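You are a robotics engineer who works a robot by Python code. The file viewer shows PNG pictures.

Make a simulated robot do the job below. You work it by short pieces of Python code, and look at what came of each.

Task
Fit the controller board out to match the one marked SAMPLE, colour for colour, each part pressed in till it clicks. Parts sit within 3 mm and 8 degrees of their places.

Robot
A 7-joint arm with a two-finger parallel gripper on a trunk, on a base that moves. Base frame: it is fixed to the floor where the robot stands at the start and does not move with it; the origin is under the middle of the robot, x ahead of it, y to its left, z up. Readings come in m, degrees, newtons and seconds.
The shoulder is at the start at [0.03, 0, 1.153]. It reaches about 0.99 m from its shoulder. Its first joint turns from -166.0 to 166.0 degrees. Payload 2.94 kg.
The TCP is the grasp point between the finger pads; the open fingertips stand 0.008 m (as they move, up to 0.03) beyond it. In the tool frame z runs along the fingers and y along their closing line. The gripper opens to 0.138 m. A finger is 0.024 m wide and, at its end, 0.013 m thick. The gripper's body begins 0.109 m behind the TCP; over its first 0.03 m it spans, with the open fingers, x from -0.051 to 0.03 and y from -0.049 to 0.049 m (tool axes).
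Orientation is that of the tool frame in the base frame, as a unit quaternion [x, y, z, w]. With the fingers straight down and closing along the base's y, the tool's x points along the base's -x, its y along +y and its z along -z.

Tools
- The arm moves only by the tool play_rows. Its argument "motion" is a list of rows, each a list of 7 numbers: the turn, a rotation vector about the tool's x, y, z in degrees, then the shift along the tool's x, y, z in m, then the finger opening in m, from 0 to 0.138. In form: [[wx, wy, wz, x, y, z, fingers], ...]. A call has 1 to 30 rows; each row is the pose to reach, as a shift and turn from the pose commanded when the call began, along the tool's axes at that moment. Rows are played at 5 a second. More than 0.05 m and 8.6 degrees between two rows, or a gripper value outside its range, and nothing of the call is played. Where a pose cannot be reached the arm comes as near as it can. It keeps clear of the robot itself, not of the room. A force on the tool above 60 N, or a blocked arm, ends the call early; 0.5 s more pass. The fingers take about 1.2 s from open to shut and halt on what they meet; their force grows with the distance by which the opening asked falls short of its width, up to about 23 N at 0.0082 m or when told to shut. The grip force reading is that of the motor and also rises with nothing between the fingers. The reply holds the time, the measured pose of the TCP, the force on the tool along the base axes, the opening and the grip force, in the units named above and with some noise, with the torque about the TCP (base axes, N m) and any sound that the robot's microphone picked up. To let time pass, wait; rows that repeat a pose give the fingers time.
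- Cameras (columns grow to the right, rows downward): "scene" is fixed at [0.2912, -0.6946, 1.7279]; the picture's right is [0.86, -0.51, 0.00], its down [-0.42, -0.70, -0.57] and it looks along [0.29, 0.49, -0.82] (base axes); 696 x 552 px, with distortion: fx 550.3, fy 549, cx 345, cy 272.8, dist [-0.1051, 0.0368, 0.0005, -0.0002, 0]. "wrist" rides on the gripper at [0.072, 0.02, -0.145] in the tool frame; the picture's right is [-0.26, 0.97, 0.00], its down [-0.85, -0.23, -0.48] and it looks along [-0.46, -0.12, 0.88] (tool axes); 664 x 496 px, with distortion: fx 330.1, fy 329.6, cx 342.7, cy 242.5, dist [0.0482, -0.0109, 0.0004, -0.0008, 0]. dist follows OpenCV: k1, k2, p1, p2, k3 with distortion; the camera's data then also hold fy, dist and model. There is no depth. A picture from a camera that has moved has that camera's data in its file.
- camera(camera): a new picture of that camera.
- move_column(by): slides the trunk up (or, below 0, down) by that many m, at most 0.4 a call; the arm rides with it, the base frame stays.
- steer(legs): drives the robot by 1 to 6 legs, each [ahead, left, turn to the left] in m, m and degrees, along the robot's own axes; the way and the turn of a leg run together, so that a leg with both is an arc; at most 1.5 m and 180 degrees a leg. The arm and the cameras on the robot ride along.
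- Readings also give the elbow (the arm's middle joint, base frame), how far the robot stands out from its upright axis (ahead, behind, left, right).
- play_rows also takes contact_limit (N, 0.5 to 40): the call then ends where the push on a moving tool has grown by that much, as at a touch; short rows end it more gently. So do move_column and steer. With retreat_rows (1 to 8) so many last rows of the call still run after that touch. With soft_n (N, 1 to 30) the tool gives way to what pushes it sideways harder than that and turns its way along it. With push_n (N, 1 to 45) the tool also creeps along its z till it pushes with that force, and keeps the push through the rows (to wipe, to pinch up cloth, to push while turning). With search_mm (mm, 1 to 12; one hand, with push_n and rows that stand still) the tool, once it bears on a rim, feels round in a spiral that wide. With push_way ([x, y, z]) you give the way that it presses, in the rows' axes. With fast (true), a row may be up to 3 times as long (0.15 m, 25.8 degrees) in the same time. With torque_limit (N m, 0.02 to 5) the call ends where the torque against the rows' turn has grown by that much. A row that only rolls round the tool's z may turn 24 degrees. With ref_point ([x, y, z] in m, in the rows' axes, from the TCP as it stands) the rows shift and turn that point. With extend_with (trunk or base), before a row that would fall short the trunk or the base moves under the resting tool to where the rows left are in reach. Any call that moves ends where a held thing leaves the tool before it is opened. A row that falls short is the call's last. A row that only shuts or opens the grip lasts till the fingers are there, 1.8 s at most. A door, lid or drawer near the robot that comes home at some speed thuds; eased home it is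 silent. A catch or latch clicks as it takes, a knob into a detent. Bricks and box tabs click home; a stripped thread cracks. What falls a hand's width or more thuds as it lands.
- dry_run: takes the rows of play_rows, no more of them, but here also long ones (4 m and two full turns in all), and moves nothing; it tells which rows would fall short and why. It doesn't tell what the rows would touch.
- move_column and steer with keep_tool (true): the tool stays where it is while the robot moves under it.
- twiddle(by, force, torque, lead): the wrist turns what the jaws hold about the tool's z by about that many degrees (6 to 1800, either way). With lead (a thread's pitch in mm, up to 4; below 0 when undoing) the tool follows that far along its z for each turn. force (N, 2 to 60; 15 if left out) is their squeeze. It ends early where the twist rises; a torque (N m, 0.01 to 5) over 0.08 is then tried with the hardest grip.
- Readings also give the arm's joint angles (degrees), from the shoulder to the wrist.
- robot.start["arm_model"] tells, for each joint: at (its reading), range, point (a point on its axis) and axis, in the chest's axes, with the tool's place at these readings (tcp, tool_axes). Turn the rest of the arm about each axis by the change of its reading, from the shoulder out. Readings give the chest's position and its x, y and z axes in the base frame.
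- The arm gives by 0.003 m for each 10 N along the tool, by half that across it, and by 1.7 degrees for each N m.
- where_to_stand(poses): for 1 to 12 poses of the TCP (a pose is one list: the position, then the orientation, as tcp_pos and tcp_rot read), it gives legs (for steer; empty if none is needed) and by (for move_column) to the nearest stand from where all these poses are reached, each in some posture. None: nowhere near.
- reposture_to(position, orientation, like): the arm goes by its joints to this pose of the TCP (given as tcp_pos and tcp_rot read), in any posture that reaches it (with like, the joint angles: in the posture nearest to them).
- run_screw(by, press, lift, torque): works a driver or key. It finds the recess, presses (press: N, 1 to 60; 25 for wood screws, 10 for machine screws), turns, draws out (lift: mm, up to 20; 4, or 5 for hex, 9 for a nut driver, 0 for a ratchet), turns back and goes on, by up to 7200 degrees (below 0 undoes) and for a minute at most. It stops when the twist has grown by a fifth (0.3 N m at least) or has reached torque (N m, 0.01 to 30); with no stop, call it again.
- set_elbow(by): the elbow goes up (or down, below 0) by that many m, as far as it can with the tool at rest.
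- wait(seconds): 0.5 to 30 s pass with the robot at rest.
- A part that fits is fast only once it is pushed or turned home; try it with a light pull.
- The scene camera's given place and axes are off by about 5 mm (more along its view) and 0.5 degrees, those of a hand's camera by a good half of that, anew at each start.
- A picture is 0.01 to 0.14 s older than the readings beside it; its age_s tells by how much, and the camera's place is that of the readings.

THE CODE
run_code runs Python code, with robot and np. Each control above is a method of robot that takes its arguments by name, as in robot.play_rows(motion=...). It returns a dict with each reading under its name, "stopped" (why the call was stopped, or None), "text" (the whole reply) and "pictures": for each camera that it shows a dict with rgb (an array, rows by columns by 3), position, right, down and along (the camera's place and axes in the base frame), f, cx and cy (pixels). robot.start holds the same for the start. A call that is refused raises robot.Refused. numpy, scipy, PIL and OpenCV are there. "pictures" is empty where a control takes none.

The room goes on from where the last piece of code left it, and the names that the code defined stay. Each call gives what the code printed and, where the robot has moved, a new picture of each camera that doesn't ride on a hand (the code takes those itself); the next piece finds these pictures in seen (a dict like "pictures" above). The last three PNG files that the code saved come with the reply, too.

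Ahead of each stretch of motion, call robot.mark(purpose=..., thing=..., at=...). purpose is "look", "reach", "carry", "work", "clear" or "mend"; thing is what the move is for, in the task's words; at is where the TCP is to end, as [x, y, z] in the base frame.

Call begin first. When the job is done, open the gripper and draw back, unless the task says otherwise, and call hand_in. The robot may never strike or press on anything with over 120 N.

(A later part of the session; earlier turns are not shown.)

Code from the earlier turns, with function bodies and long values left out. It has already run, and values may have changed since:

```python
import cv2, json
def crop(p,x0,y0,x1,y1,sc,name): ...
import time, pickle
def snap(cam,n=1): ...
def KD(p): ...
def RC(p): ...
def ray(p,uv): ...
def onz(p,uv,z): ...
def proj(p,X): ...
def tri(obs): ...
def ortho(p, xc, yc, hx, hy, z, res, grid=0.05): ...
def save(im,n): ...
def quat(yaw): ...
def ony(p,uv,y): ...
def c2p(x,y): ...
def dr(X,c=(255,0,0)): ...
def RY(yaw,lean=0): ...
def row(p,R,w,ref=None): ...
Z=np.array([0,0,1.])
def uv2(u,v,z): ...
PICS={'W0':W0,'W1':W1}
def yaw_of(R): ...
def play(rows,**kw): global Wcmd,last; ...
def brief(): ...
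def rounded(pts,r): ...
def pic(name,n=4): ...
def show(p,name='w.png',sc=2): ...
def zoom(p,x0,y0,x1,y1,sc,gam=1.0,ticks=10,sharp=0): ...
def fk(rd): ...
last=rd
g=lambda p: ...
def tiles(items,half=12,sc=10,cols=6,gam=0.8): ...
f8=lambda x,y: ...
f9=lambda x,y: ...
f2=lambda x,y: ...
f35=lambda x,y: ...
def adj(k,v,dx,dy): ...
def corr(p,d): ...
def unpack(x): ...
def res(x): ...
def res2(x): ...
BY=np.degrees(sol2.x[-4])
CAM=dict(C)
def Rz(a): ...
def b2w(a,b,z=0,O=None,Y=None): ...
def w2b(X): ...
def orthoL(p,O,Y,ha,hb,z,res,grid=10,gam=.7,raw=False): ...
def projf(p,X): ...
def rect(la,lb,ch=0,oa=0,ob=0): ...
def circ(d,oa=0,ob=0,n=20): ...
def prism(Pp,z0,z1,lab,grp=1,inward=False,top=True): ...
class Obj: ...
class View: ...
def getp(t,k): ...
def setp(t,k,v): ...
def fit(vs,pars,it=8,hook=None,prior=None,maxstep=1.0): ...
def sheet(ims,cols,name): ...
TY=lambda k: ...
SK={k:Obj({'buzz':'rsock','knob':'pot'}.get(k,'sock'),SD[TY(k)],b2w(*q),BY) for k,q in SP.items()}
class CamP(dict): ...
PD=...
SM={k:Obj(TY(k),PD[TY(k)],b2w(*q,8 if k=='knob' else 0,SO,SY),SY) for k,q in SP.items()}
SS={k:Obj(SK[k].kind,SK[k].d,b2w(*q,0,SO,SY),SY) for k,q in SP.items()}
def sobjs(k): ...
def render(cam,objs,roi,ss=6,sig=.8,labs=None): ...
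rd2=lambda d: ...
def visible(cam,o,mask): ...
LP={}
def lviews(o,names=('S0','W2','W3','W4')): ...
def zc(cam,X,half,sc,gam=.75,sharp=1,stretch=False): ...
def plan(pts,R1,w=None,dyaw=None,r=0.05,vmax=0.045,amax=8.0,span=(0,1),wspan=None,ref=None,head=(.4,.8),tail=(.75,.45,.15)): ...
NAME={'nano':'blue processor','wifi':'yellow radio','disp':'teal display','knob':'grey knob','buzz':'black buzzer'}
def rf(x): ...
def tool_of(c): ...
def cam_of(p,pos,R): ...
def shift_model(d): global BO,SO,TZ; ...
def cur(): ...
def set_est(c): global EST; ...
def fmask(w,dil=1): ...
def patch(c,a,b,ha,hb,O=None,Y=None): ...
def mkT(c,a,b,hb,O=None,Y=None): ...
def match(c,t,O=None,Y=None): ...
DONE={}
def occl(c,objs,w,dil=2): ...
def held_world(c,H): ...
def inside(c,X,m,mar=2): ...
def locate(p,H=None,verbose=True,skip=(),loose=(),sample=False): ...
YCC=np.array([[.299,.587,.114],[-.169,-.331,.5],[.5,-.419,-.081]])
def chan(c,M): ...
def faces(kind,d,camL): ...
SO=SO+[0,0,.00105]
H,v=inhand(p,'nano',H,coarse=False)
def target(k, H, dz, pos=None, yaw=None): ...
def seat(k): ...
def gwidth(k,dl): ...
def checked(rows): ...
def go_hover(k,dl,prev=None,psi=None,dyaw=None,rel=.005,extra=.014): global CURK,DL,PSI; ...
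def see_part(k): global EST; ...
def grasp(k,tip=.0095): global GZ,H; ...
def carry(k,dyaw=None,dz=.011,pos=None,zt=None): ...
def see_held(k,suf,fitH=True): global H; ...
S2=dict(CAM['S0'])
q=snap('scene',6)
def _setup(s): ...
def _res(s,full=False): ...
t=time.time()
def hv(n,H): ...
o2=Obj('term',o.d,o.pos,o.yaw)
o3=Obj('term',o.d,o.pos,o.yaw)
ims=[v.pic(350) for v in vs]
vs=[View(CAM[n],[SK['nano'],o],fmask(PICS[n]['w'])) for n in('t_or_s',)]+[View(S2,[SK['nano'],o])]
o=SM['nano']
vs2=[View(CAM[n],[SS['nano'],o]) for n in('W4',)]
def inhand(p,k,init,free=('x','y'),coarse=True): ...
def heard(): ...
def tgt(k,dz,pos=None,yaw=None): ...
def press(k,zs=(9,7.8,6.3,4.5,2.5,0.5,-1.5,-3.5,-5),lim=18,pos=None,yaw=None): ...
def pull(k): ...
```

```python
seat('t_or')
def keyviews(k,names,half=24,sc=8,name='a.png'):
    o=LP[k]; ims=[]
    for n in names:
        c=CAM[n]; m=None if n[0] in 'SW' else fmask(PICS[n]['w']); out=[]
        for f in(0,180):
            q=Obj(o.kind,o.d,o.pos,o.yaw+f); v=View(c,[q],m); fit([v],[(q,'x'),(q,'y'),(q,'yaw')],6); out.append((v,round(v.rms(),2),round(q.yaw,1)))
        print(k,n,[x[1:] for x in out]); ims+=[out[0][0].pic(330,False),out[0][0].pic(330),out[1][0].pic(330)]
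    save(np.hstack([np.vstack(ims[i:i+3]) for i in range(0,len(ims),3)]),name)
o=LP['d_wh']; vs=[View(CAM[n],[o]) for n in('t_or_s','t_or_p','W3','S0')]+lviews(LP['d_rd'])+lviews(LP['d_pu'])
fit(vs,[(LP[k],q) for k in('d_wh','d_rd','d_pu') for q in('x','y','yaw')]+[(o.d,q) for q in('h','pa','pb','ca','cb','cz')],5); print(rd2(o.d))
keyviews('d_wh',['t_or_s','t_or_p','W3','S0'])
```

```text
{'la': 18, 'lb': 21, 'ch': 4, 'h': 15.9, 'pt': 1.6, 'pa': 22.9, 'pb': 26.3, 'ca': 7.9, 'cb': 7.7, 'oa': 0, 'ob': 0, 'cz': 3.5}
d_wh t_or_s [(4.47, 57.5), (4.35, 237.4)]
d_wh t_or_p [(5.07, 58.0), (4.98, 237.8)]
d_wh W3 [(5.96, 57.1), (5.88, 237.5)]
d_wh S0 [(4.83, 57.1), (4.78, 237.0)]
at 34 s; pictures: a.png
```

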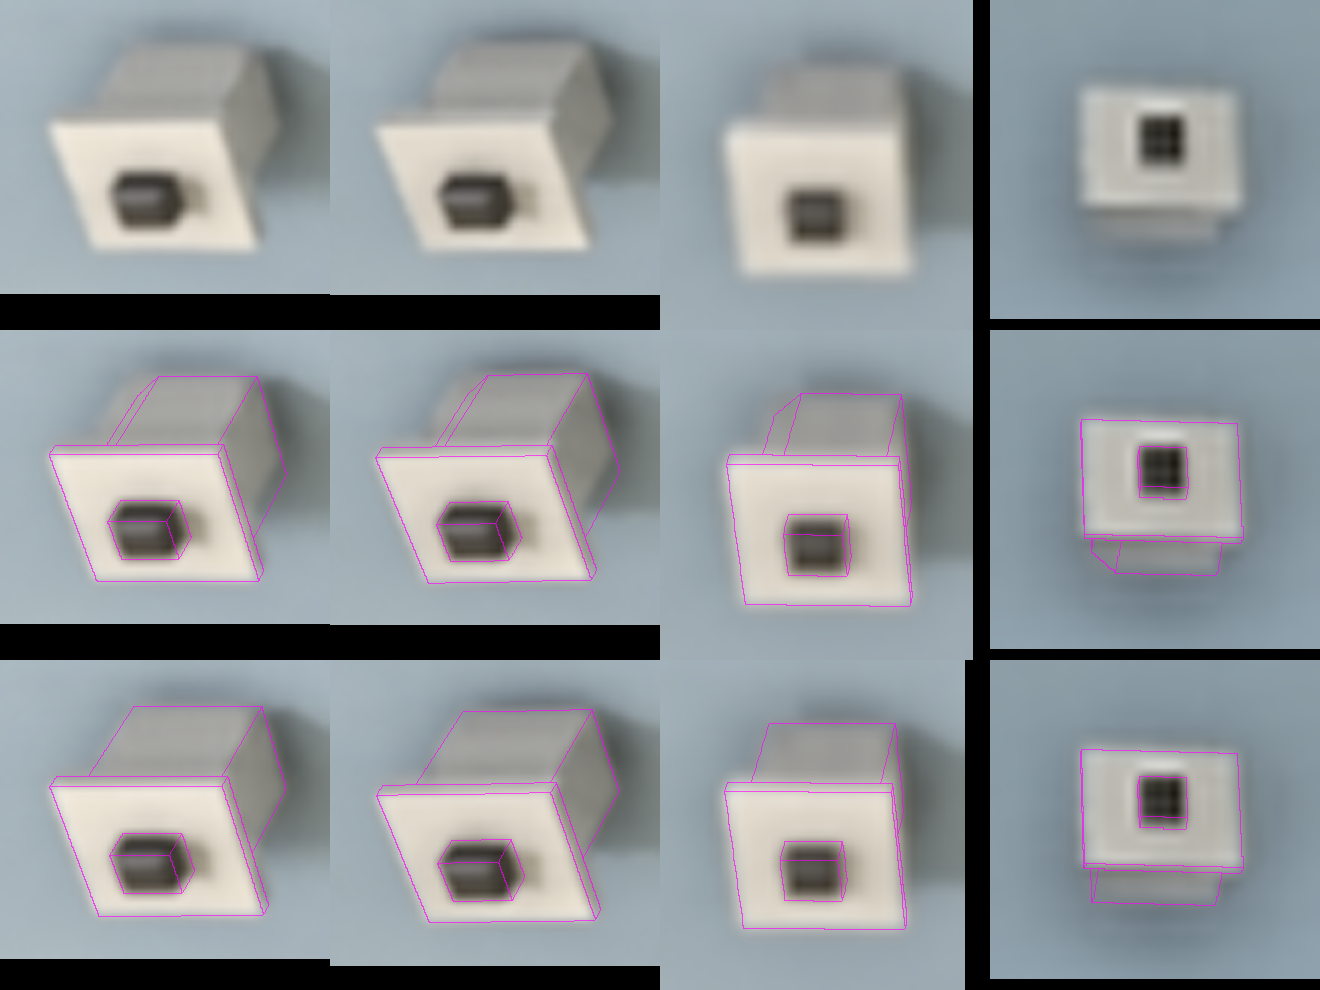

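```python
LP['d_wh'].yaw=-122.5
go_hover('d_wh',90,'t_or')
o=LP['d_wh']; o2=Obj(o.kind,o.d,o.pos,o.yaw+180); c=CAM['nano_h']
sheet([View(c,[o]).pic(400,False),View(c,[o]).pic(400),View(c,[o2]).pic(400)],3,'b.png')
```

```text
t 36.9 p [ 0.7034 -0.2613  0.8779] yaw -32.41 tilt [-0.16  0.28] F [0.1, -1.3, 0.0] T [0.01, 0.02, 0.02] w 0.0365 g 0.0 q [10.6, 55.8, 23.7, 74.9, -23.9, 54.3, 33.2] {"joints allow a turn about the tool's z of": [180.0, -220.0]}
 est [ 0.7042 -0.2623  0.8779] minus reading [ 0.8 -1.   0. ] yaw -32.41 tilt [-0.16  0.28]
 part yaw -122.5 -> -122.1, rms 10.2 (half-turned 10.3), off [ -1.4   0.8 -56.7]
at 37 s; pictures: scene, a.png, b.png
```

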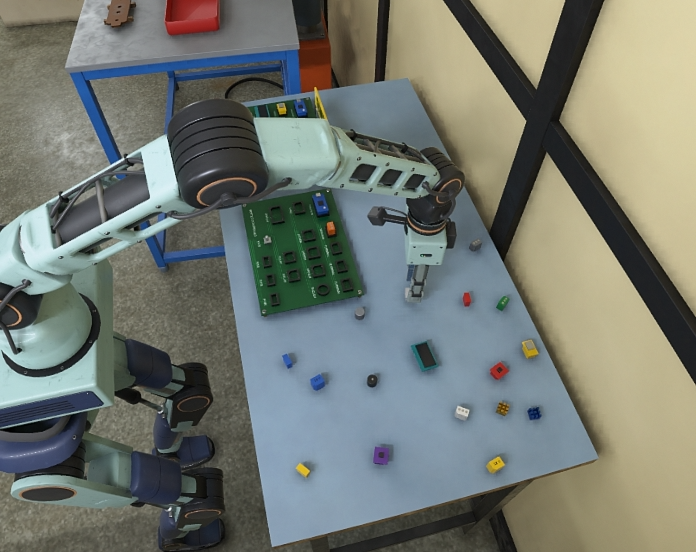

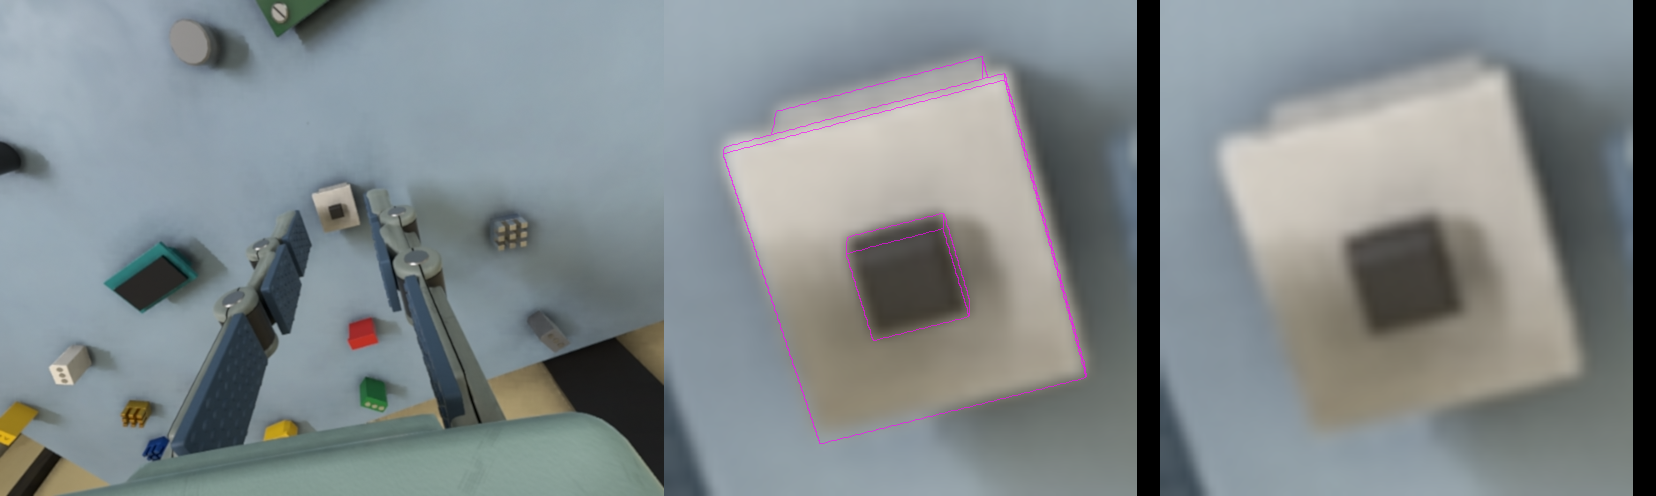

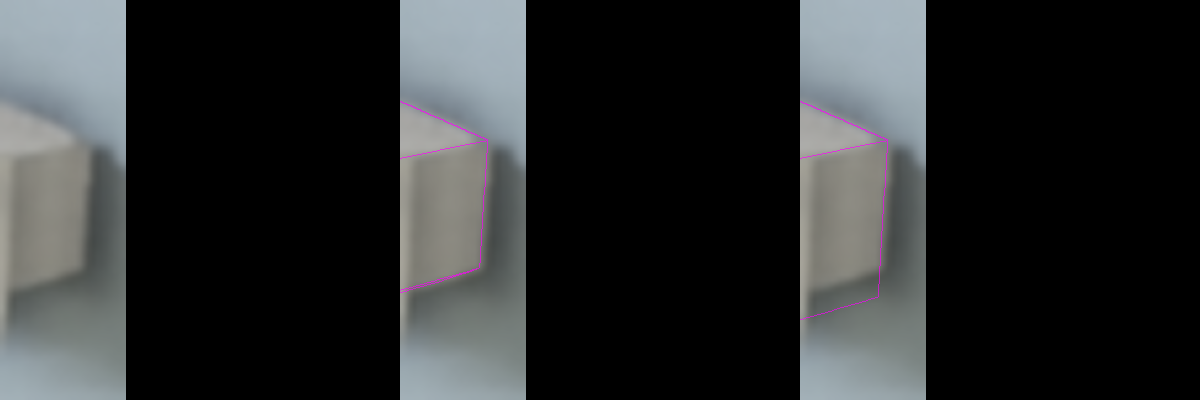

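```python
PD['drv'].update(ca=7.5,cb=7.5)
grasp('d_wh',.009); carry('d_wh')
```

```text
t 38.3 p [ 0.7032 -0.2607  0.8615] yaw -32.05 tilt [-0.21 -0.3 ] F [0.1, -0.4, 1.1] T [0.0, 0.02, -0.02] w 0.0231 g 22.5 q [9.9, 57.1, 22.9, 75.2, -24.6, 52.7, 33.5] {"joints allow a turn about the tool's z of": [180.0, -220.0]}
 in hand [  0.35  -0.42 -39.5 ] yaw -90.00 tx 0.00 ty 0.00 sd [0.05 0.05] rms 12.8
t 42.0 p [ 0.572  -0.1229  0.8852] yaw 72.27 tilt [-0.07  0.09] F [0.1, 0.1, -0.5] T [0.0, 0.01, 0.03] w 0.0231 g 23.2 q [19.2, 44.9, 45.8, 111.5, -46.3, 44.2, -35.6] {"joints allow a turn about the tool's z of": [300.0, -150.0]}
 in hand [  0.38  -0.33 -39.5 ] yaw -90.28 tx 0.00 ty 0.00 sd [0.03 0.04 0.2 ] rms 13.2
 located by 16 marks, px err mean 0.11 max 0.37 (t_wh) sd [0.06 0.07 0.18 0.07 0.11 0.04]
 est [ 0.5712 -0.1228  0.8845] minus reading [-0.8  0.1 -0.7] yaw 72.24 tilt [0.03 0.23]
 foot off [-1.74  0.17 10.25] yaw off -0.76
at 42 s; pictures: scene, a.png
```

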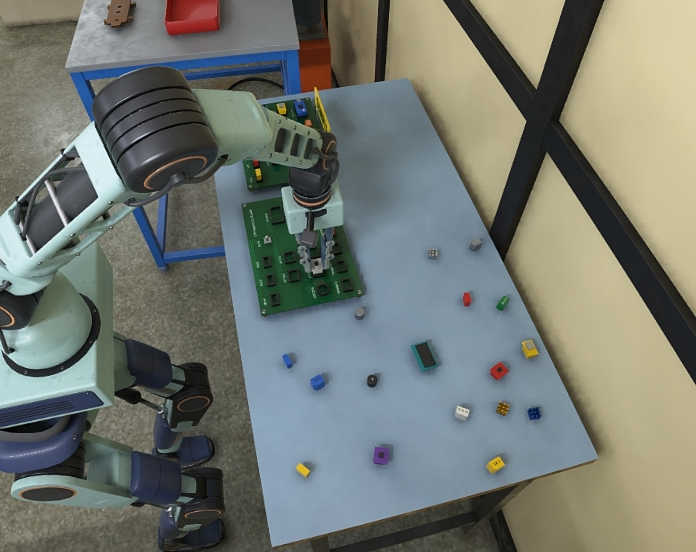

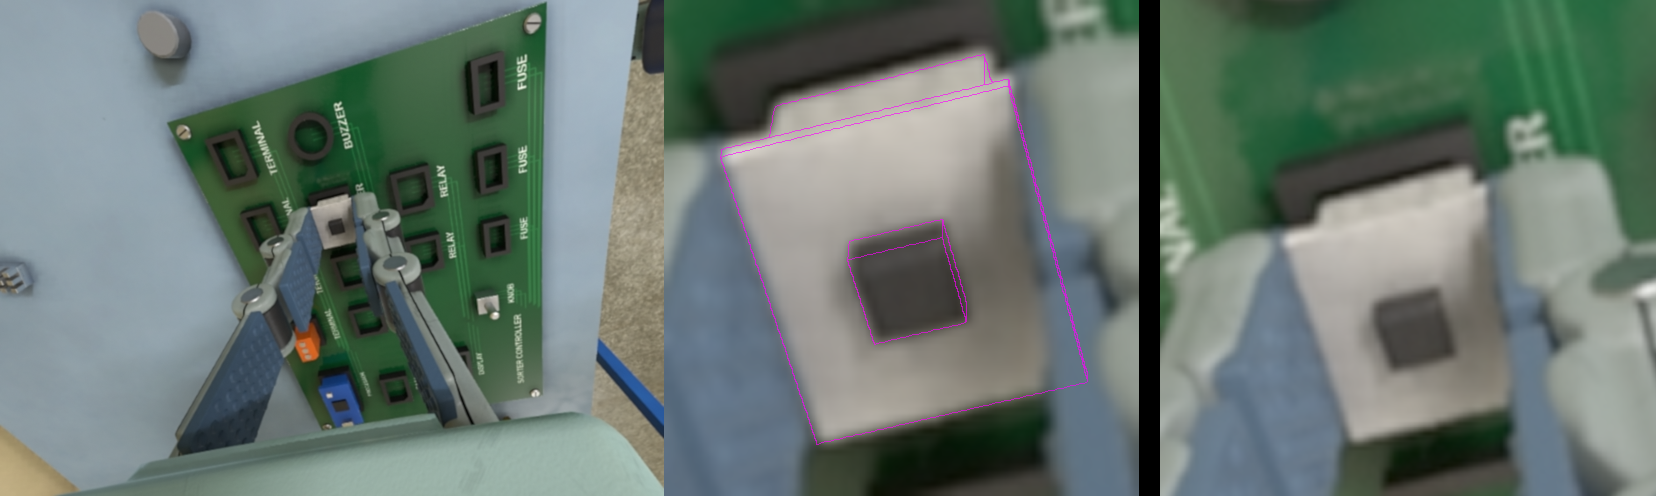

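```python
BIAS=np.array([.0003,0,0])
def tgt(k,dz,pos=None,yaw=None):
    R=RY(yaw_of(cur()[1])) if k in('knob','buzz') else RY((BY if yaw is None else yaw)-H.yaw)
    return (SK[k].pos if pos is None else pos)+[0,0,dz]-(R*RY(0).inv()).apply(H.pos-BIAS),R
def pull(k):
    z0=last['tcp_pos'][2]; d=max(last['force'][2],0)/2100+.002
    play([[0,0,0,0,0,-d,0]]*3); print('pull',last['mean force'],'rose %.1f mm'%((last['tcp_pos'][2]-z0)*1000),heard())
    return last['mean force'][2]<-1.0
ok=press('d_wh') and pull('d_wh'); print(ok)
if ok: seat('d_wh')
o=SK['knob']; vs=[View(CAM[n],[o]) for n in('d_wh_s','d_wh_p','nano_s','W3','S0')]
q=Obj('pot',o.d,o.pos,BY); vs=[View(CAM[n],[q]) for n in('d_wh_s','d_wh_p','nano_s','W3','S0')]
print(fit(vs,[(q,'x'),(q,'y')]+[(q.d,c_) for c_ in q.d],8),w2b(q.pos),rd2(q.d)); sheet([v.pic(280,False) for v in vs]+[v.pic(280) for v in vs],5,'b.png')
o=LP['knob']; vs=[View(CAM[n],[o]) for n in('d_wh_s','d_wh_p','t_or_s','t_or_p','W2')]
print(fit(vs,[(o,'x'),(o,'y')]+[(o.d,c_) for c_ in o.d],8)); sheet([v.pic(280,False) for v in vs]+[v.pic(280) for v in vs],5,'c.png')
```

```text
t 44.0 p [ 0.5733 -0.1238  0.8741] yaw 73.17 tilt [0.18 0.14] F [-3.2, -1.4, 16.5] T [0.01, 0.0, 0.06] w 0.0231 g 22.4 q [18.4, 46.1, 44.7, 111.1, -47.6, 43.2, -35.7] {"joints allow a turn about the tool's z of": [300.0, -150.0], 'heard': 'snap'}
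['heard: snap']
 in hand [  0.68  -0.35 -39.5 ] yaw -90.53 tx 0.00 ty 0.00 sd [0.03 0.04 0.22] rms 13.2
 located by 16 marks, px err mean 0.13 max 0.39 (t_wh) sd [0.05 0.07 0.17 0.07 0.1  0.03]
 est [ 0.5731 -0.1234  0.8751] minus reading [-0.2  0.4  1. ] yaw 73.08 tilt [0.3  0.23]
 foot off [0.51 0.51 0.85] yaw off -0.17
pull [-0.33, -0.28, -0.94] rose 4.9 mm ['heard: pop']
False
(array([520.7648,  -4.9964,  14.2531,   7.5313,   5.8222,  18.8408]), array([0.0203, 0.0222, 0.0324, 0.0399, 0.0433, 0.0552])) [-60.171   25.1177   0.    ] {'la': 14.3, 'h': 7.5, 'd': 5.8, 'h2': 18.8}
(array([ 594.3555, -244.3935,   18.4229,   15.8069]), array([0.0407, 0.0517, 0.0686, 0.0853]))
at 45 s; pictures: scene, a.png, b.png, c.png
```

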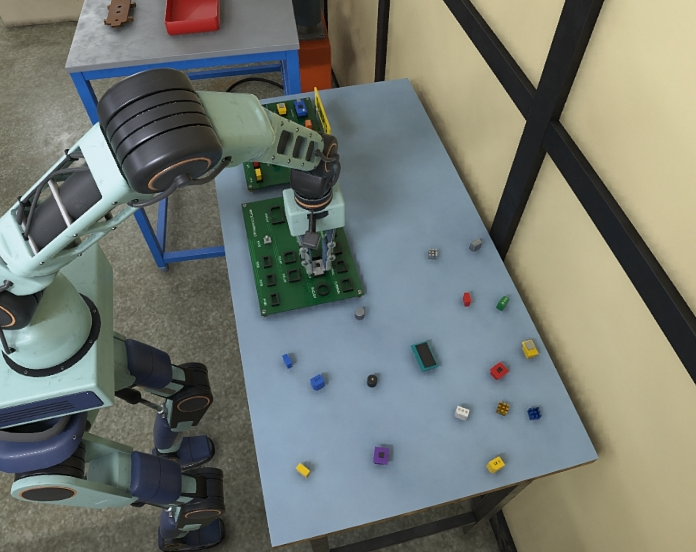

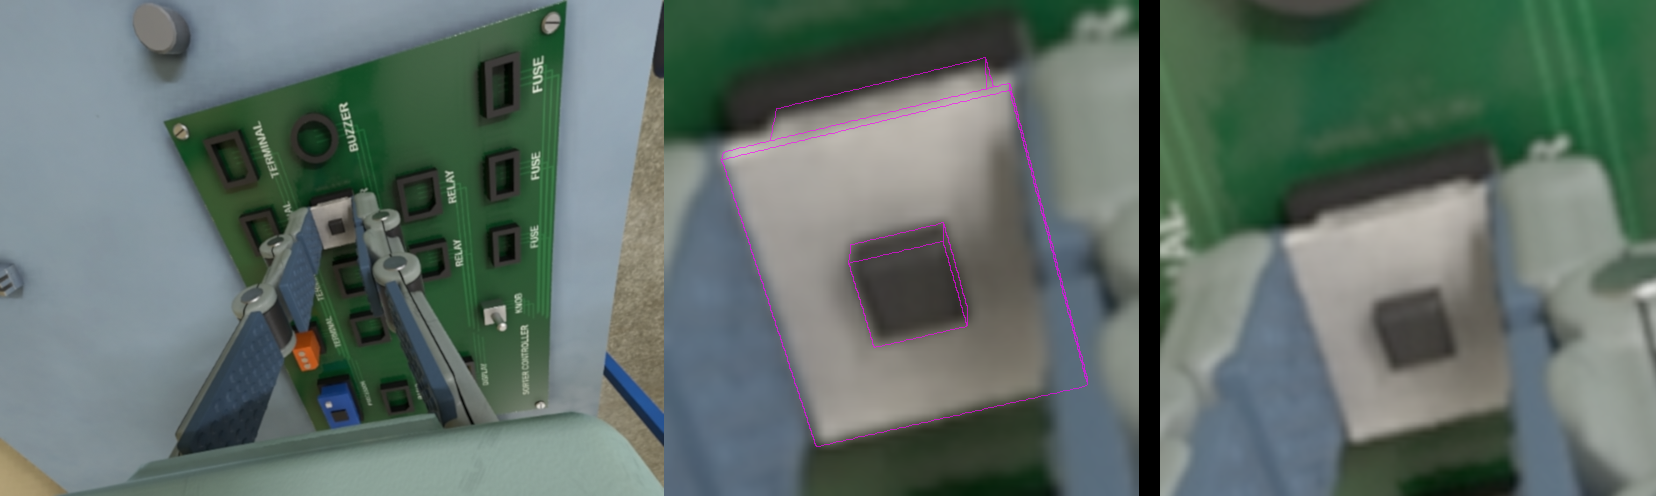

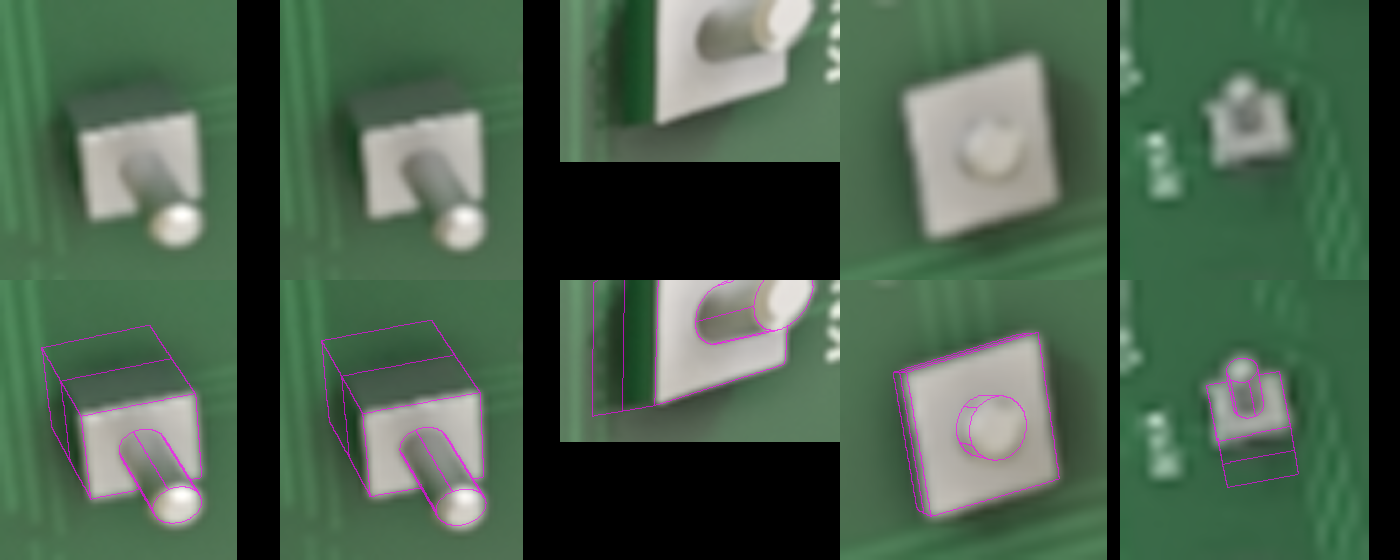

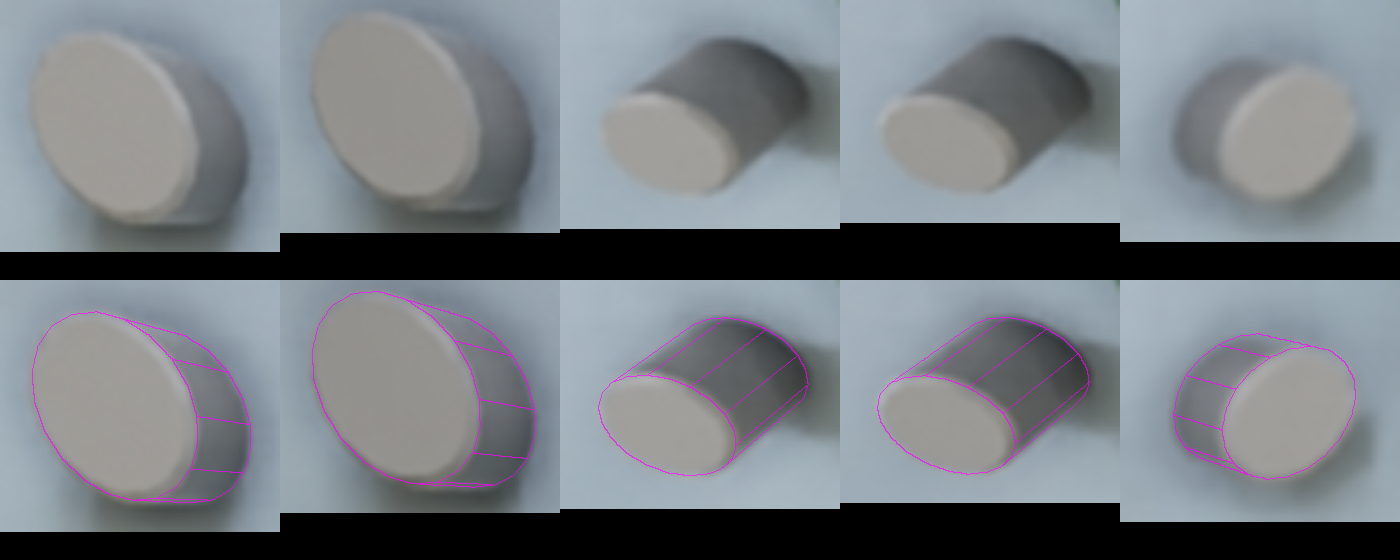

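```python
def press(k,zs=(9,7.8,6.3,4.5,2.5,0.5,-1.5,-3,-4),lim=18,pos=None,yaw=None,purpose='work'):
    global OVER
    T,R=tgt(k,0,pos,yaw); robot.mark(purpose=purpose,thing=NAME[k],at=list(T))
    play([row(T+[0,0,dz/1000],R,0) for dz in zs],contact_limit=lim); brief(); see_held(k,'_p',False)
    OVER=cur()[0][2]-(T[2]+zs[-1]/1000); print(' over-travel %.1f mm'%(OVER*1000))
    return 'snap' in str(last.get('heard')) or 'click' in str(last.get('heard'))
def pull(k):
    z0=last['tcp_pos'][2]; F=max(last['force'][2],0)
    d=(F/3000 if last['stopped'] else np.clip(OVER,F/3500,F/1700+.0005))+.001
    play([[0,0,0,0,0,-d*f,0] for f in(.7,1,1)]); print('pull %.1f mm'%(d*1000),last.get('mean force'),last['force'],'rose %.1f mm'%((last['tcp_pos'][2]-z0)*1000),heard())
    return not heard() and last['tcp_pos'][2]-z0<.0006
robot.mark(purpose='mend',thing=NAME['d_wh'],at=list(tgt('d_wh',0)[0]))
play([[0,0,0,0,0,-d,0] for d in(.0035,.0055,.006)]); brief(); see_held('d_wh','_s2')
ok=press('d_wh',purpose='mend') and pull('d_wh'); print(ok)
```

```text
t 45.4 p [ 0.5742 -0.1236  0.8852] yaw 73.07 tilt [-0.07  0.09] F [0.2, -0.2, -1.0] T [0.0, -0.01, -0.01] w 0.0231 g 22.8 q [19.1, 44.9, 45.7, 111.1, -46.2, 44.3, -36.7] {"joints allow a turn about the tool's z of": [300.0, -150.0]}
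 in hand [  0.4   -0.32 -39.5 ] yaw -90.64 tx 0.00 ty 0.00 sd [0.03 0.04 0.21] rms 13.0
 located by 16 marks, px err mean 0.12 max 0.31 (r_bl) sd [0.07 0.07 0.18 0.07 0.11 0.04]
 est [ 0.5732 -0.1233  0.8849] minus reading [-1.   0.3 -0.3] yaw 73.06 tilt [0.07 0.23]
 foot off [ 0.3   0.33 10.71] yaw off -0.29
t 47.4 p [ 0.5736 -0.1239  0.8747] yaw 73.58 tilt [ 0.14 -0.18] F [-1.8, -0.9, 14.5] T [0.08, 0.11, -0.04] w 0.0231 g 22.4 q [18.0, 45.8, 44.4, 111.2, -47.6, 43.1, -35.9] {"joints allow a turn about the tool's z of": [300.0, -150.0], 'heard': 'snap'}
 in hand [  0.71  -0.33 -39.5 ] yaw -90.55 tx 0.00 ty 0.00 sd [0.03 0.04 0.21] rms 13.3
 located by 16 marks, px err mean 0.14 max 0.42 (t_wh) sd [0.05 0.07 0.17 0.07 0.11 0.03]
 est [ 0.573  -0.1232  0.875 ] minus reading [-0.6  0.7  0.3] yaw 73.50 tilt [ 0.32 -0.04]
 foot off [0.41 0.52 0.83] yaw off 0.23
 over-travel 4.8 mm
pull 5.8 mm None [-0.4, 0.3, -3.3] rose 0.0 mm []
True
at 48 s; pictures: scene, a.png
```

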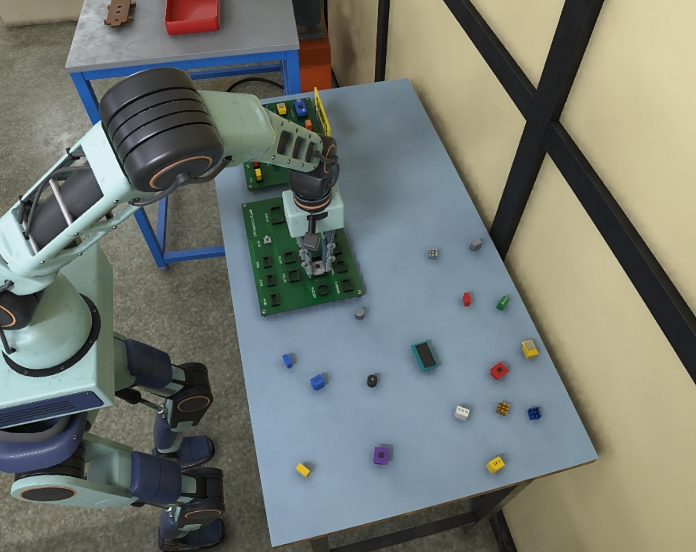

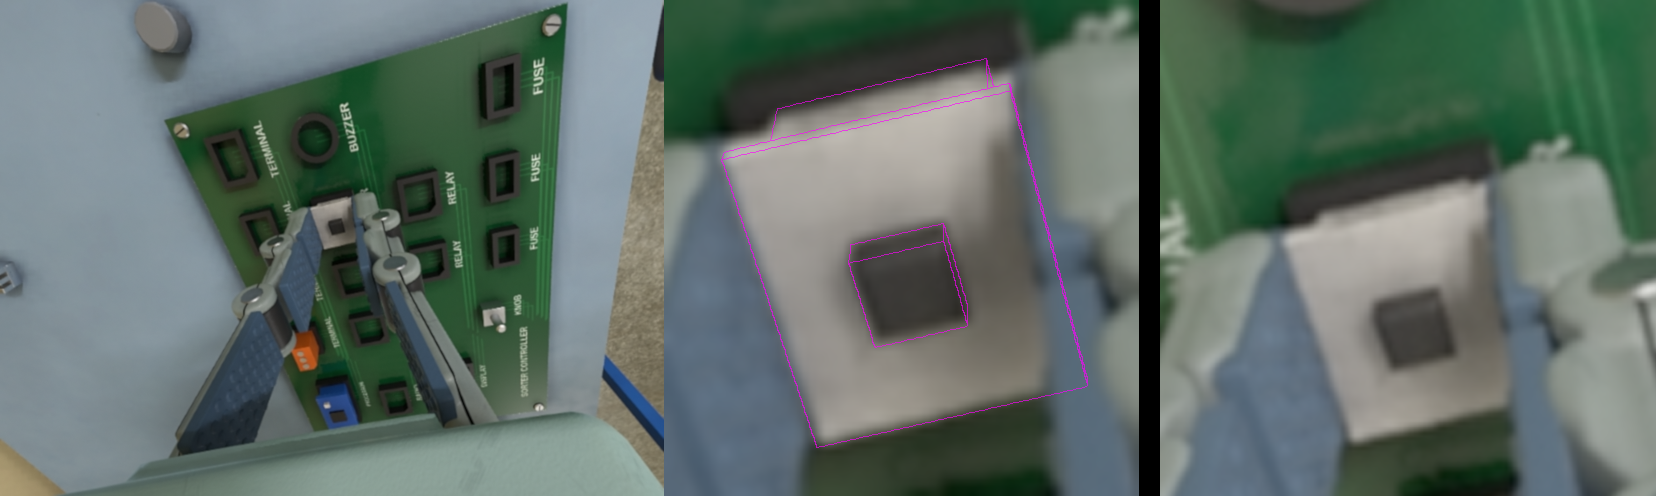

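```python
def seat(k):
    o=Obj(TY(k),PD[TY(k)],SK[k].pos+[0,0,.0009 if k!='knob' else .0088],BY); o.zlo=5.1 if k!='knob' else -99; DONE[k]=o
seat('d_wh'); PLACE=BY+90
go_hover('buzz',0,'d_wh',psi=PLACE)
import shutil; shutil.copy('a.png','b.png')
if np.linalg.norm((LP['buzz'].pos-cur()[0])[:2])<.005: grasp('buzz',.009); carry('buzz')
```

```text
t 51.3 p [ 0.5417 -0.3729  0.8827] yaw 72.75 tilt [ 0.14 -0.18] F [0.2, -0.2, 0.0] T [0.05, 0.01, -0.02] w 0.0312 g 0.1 q [47.1, 49.4, 45.7, 103.3, -46.9, 48.2, -67.9] {"joints allow a turn about the tool's z of": [320.0, -120.0]}
 est [ 0.5419 -0.3726  0.8827] minus reading [0.2 0.3 0. ] yaw 72.75 tilt [ 0.14 -0.18]
 part yaw 0.0 -> 0.0, rms 2.7 (half-turned 2.7), off [ -1.1  -0.5 -61.5]
t 53.1 p [ 0.5405 -0.373   0.8597] yaw 72.59 tilt [-0.09 -0.07] F [-0.3, -0.2, 0.3] T [0.04, 0.02, 0.02] w 0.018 g 22.4 q [45.8, 51.6, 43.5, 102.9, -48.5, 46.3, -67.0] {"joints allow a turn about the tool's z of": [320.0, -120.0]}
 in hand [  0.44  -0.18 -38.6 ] yaw 0.00 tx 0.00 ty 0.00 sd [0.06 0.06] rms 3.0
t 55.6 p [ 0.5605 -0.1682  0.8855] yaw 73.17 tilt [0.02 0.16] F [-0.7, -0.2, -0.1] T [0.02, 0.01, 0.01] w 0.018 g 23.1 q [26.0, 44.0, 46.3, 113.6, -47.0, 43.2, -41.3] {"joints allow a turn about the tool's z of": [300.0, -150.0]}
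 in hand [  0.54  -0.2  -38.6 ] yaw 0.00 tx 0.00 ty 0.00 sd [0.07 0.06] rms 3.4
 located by 9 marks, px err mean 0.12 max 0.16 (f_ye) sd [0.18 0.19 0.35 0.12 0.14 0.08]
 est [ 0.5595 -0.1687  0.8847] minus reading [-1.  -0.5 -0.8] yaw 73.09 tilt [0.12 0.1 ]
 foot off [ 0.74 -1.09 11.39] yaw off 90.38
at 56 s; pictures: scene, b.png, a.png
```

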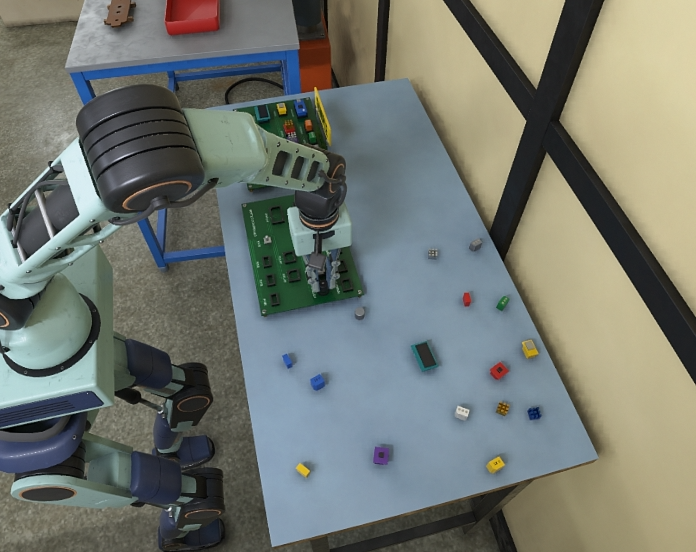

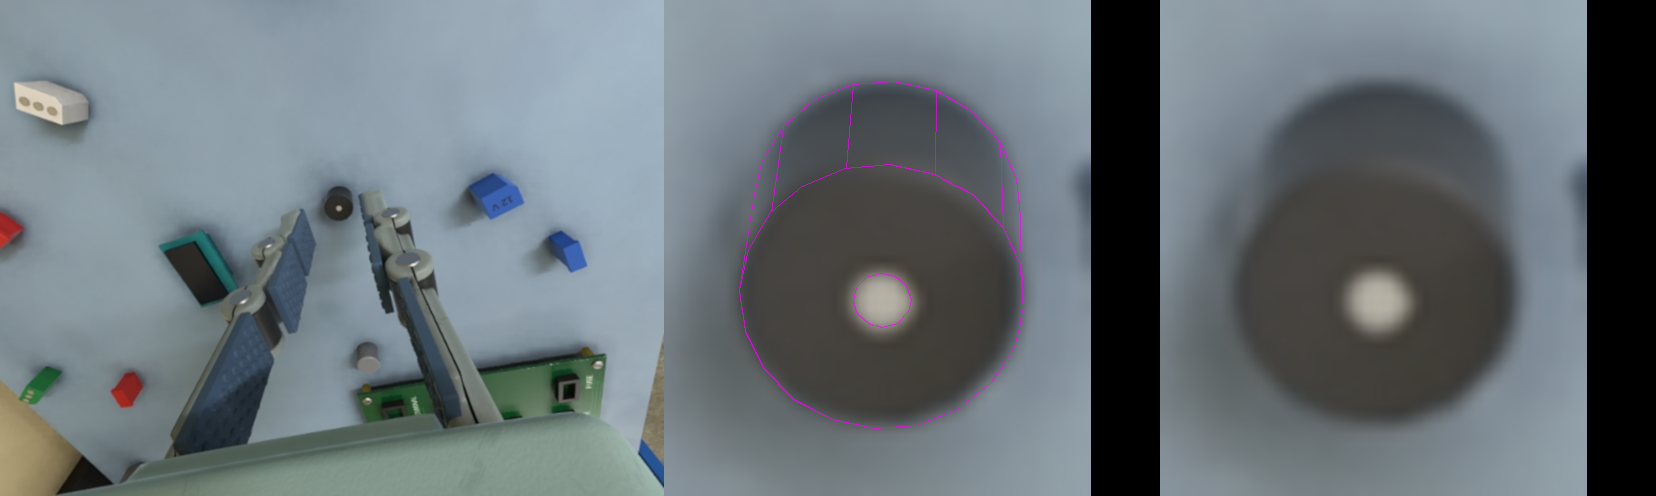

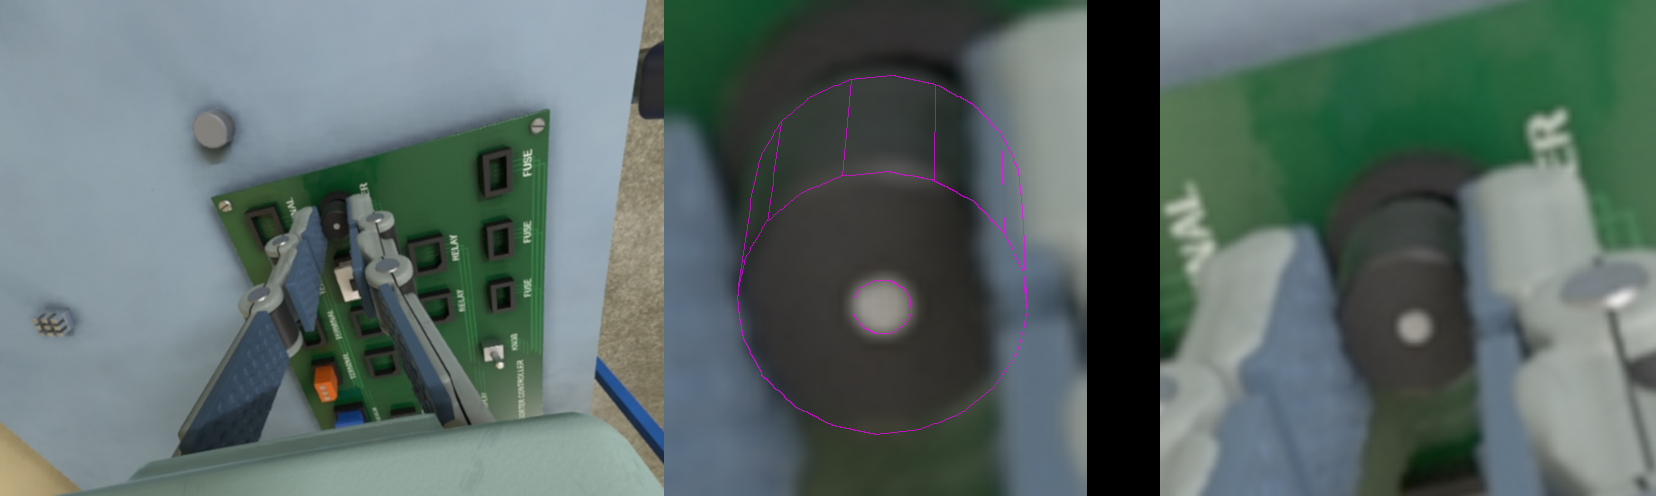

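```python
ok=press('buzz') and pull('buzz'); print(ok)
o=LP['disp']; vs=[View(CAM[n],[o],None if n[0] in 'SW' else fmask(PICS[n]['w'])) for n in('d_wh_h','buzz_h','W2','S0','t_or_s')]
print(fit(vs,[(o,q) for q in('x','y','yaw')]+[(o.d,q) for q in('h','pa','pb','ca','cb','oa','cz')],8)); print(rd2(o.d))
keyviews('disp',['d_wh_h','buzz_h','t_or_s','S0'],name='b.png')
```

```text
t 57.5 p [ 0.5601 -0.167   0.8734] yaw 73.26 tilt [ 0.32 -0.05] F [1.3, -3.6, 13.6] T [-0.01, -0.07, -0.01] w 0.018 g 23.0 q [24.5, 44.9, 44.7, 113.8, -48.5, 41.5, -39.8] {"joints allow a turn about the tool's z of": [300.0, -150.0], 'heard': 'snap'}
 in hand [  0.66  -0.29 -38.6 ] yaw 0.00 tx 0.00 ty 0.00 sd [0.06 0.05] rms 3.5
 located by 9 marks, px err mean 0.11 max 0.18 (-88,-26) sd [0.15 0.18 0.31 0.11 0.13 0.08]
 est [ 0.5596 -0.1669  0.8732] minus reading [-0.5  0.1 -0.2] yaw 73.14 tilt [ 0.45 -0.  ]
 foot off [ 0.53  0.81 -0.07] yaw off 90.43
 over-travel 3.9 mm
pull 4.9 mm None [4.0, -2.4, 2.8] rose 0.0 mm []
True
(array([ 645.2055, -383.0365,  -12.6876,   15.7801,   31.0583,   53.38  ,   21.4018,   45.3865,    1.9904,    3.1788]), array([0.0472, 0.0469, 0.1006, 0.0474, 0.097 , 0.105 , 0.0818, 0.082 , 0.0596, 0.0975]))
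{'la': 20, 'lb': 40, 'ch': 4.5, 'h': 15.8, 'pt': 1.6, 'pa': 31.1, 'pb': 53.4, 'ca': 21.4, 'cb': 45.4, 'oa': 2.0, 'ob': 0, 'cz': 3.2}
disp d_wh_h [(3.99, -12.8), (8.84, 166.3)]
disp buzz_h [(3.3, -12.9), (7.45, 167.2)]
disp t_or_s [(3.87, -13.0), (7.4, 165.8)]
disp S0 [(3.91, -13.0), (5.1, 166.3)]
at 58 s; pictures: scene, a.png, b.png
```

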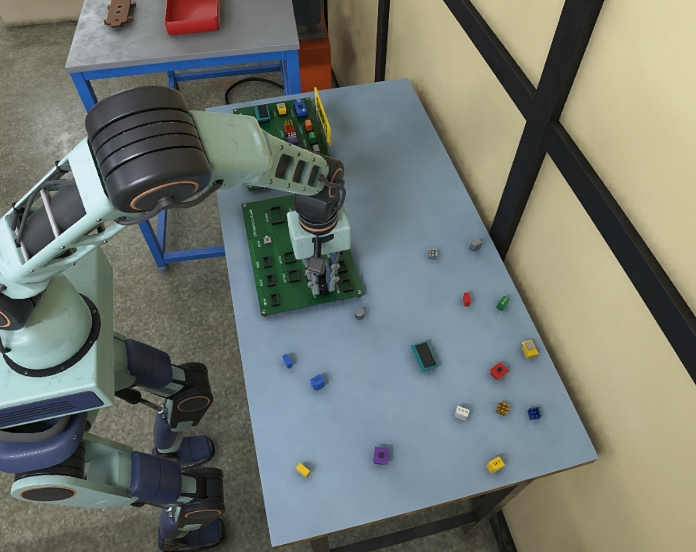

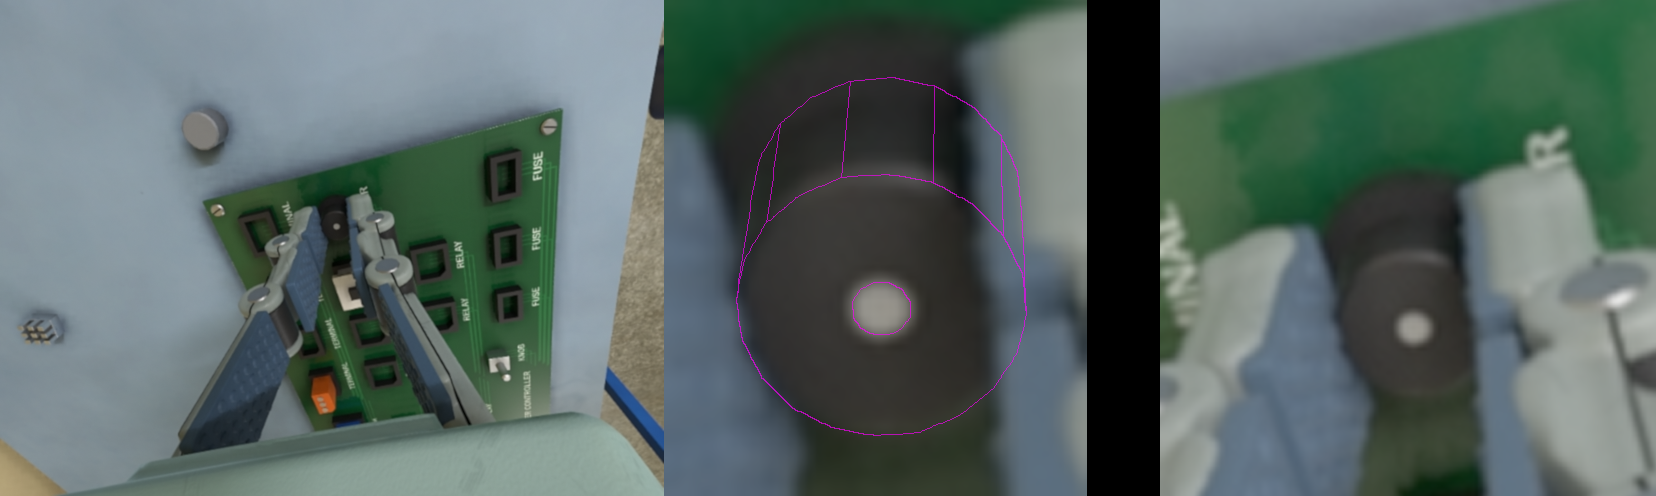

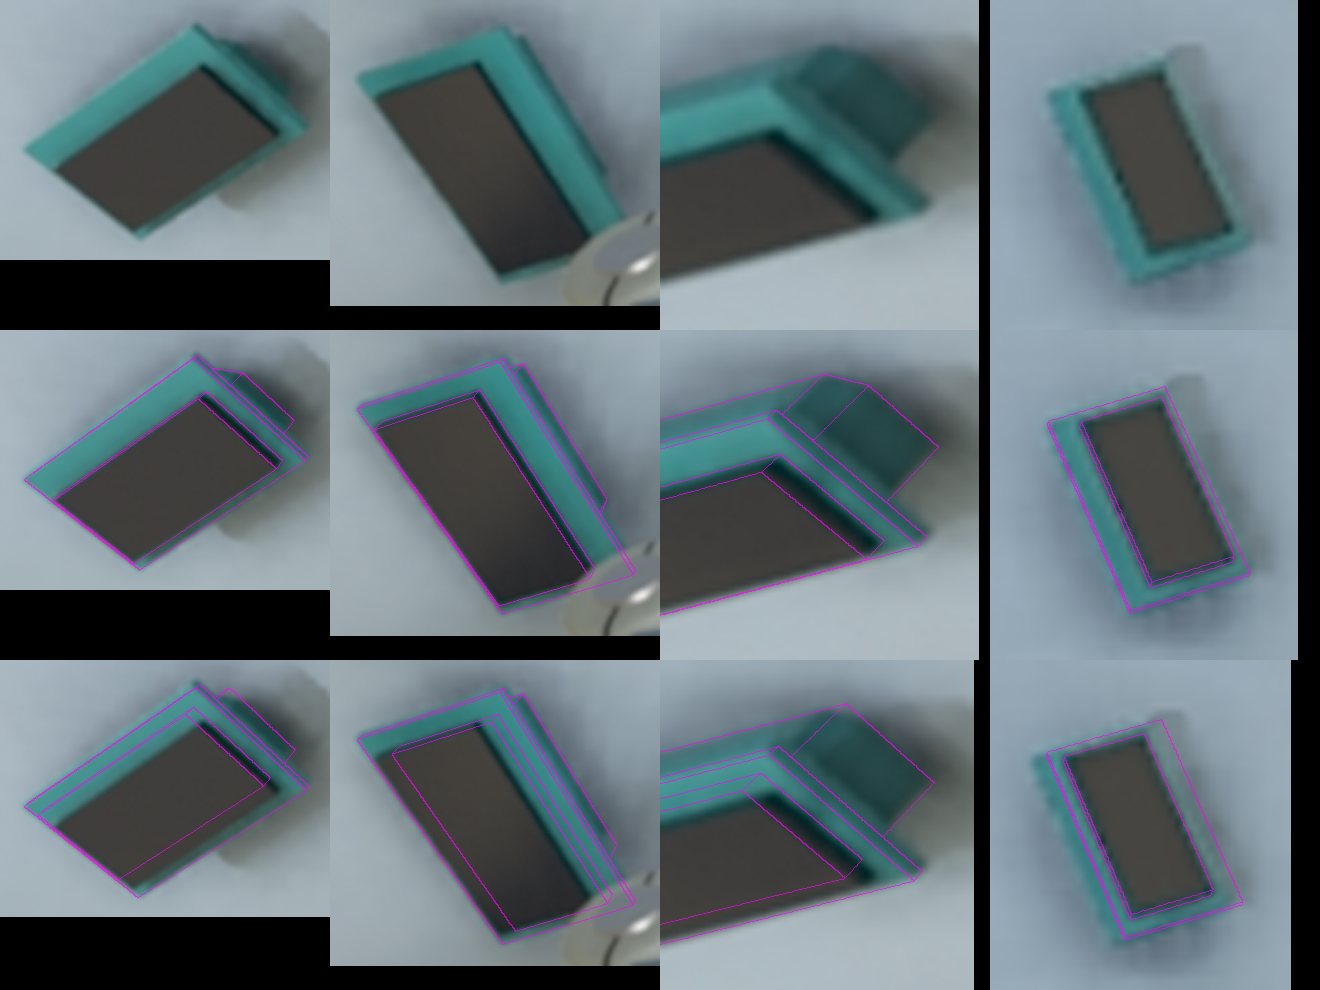

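```python
def fz(): return (last.get('mean force') or last['force'])[2]
def pull_more(z0):
    for i in range(3):
        if fz()<-1.0 or heard() or last['tcp_pos'][2]-z0>.0006: break
        d=min((fz()+2.8)/3000,.002); play([[0,0,0,0,0,-d,0]]*2); print('pull +%.1f mm'%(d*1000),last.get('mean force'),last['force'],'rose %.1f mm'%((last['tcp_pos'][2]-z0)*1000),heard())
    return not heard() and last['tcp_pos'][2]-z0<.0006 and fz()<-1.0
def pull(k):
    z0=last['tcp_pos'][2]; F=max(last['force'][2],0)
    d=(F/3000 if last['stopped'] else np.clip(OVER,F/2900,F/1700+.0005))+.001
    play([[0,0,0,0,0,-d*f,0] for f in(.7,1,1)]); print('pull %.1f mm'%(d*1000),last.get('mean force'),last['force'],'rose %.1f mm'%((last['tcp_pos'][2]-z0)*1000),heard())
    return pull_more(z0)
def fetch(k,dl,prev,tip=.009,psi=None,dyaw=None,dyaw2=None,**kw):
    go_hover(k,dl,prev,psi=psi,dyaw=dyaw); shutil.copy('a.png','b.png')
    assert np.linalg.norm((LP[k].pos-cur()[0])[:2])<.005
    grasp(k,tip); carry(k,dyaw2,**kw)
ok=pull_more(last['tcp_pos'][2]); print(ok)
if ok: seat('buzz'); fetch('disp',90,'buzz')
```

```text
pull +1.9 mm None [4.1, -2.9, -2.9] rose 0.0 mm []
True
t 62.6 p [ 0.6426 -0.3831  0.8817] yaw 77.09 tilt [-0.36 -0.29] F [0.0, -0.4, 0.5] T [-0.01, 0.02, 0.03] w 0.0449 g 0.0 q [35.6, 59.7, 44.7, 79.3, -45.1, 59.7, -76.2] {"joints allow a turn about the tool's z of": [310.0, -100.0]}
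 est [ 0.6438 -0.3828  0.8817] minus reading [ 1.2  0.3 -0. ] yaw 77.09 tilt [-0.36 -0.29]
 part yaw -12.7 -> -12.6, rms 5.2 (half-turned 8.6), off [  1.4  -0.2 -60.5]
t 64.4 p [ 0.6447 -0.3813  0.8609] yaw 77.41 tilt [-0.05  0.25] F [-0.3, 0.0, 0.4] T [0.06, 0.01, 0.03] w 0.032 g 22.6 q [35.2, 61.8, 43.7, 79.1, -45.9, 57.6, -76.5] {"joints allow a turn about the tool's z of": [310.0, -100.0]}
 in hand [ -1.22  -0.39 -39.2 ] yaw -90.00 tx 0.00 ty 0.00 sd [0.07 0.05] rms 8.0
t 68.1 p [0.5695 0.0487 0.8836] yaw 72.85 tilt [ 0.07 -0.09] F [0.4, 0.0, -0.5] T [0.01, -0.01, 0.05] w 0.032 g 23.1 q [-4.0, 47.3, 44.7, 105.7, -45.5, 46.7, -17.0] {"joints allow a turn about the tool's z of": [270.0, -170.0]}
 in hand [ -1.8   -0.26 -39.2 ] yaw -89.29 tx 0.00 ty 0.00 sd [0.07 0.05 0.16] rms 6.1
 located by 6 marks, px err mean 0.06 max 0.11 (d_rd) sd [0.1  0.07 0.3  0.16 0.17 0.05]
 est [0.5685 0.0499 0.8839] minus reading [-1.   1.2  0.3] yaw 72.59 tilt [ 0.06 -0.1 ]
 foot off [-0.57 -2.1   9.97] yaw off 0.59
at 68 s; pictures: scene, b.png, a.png
```

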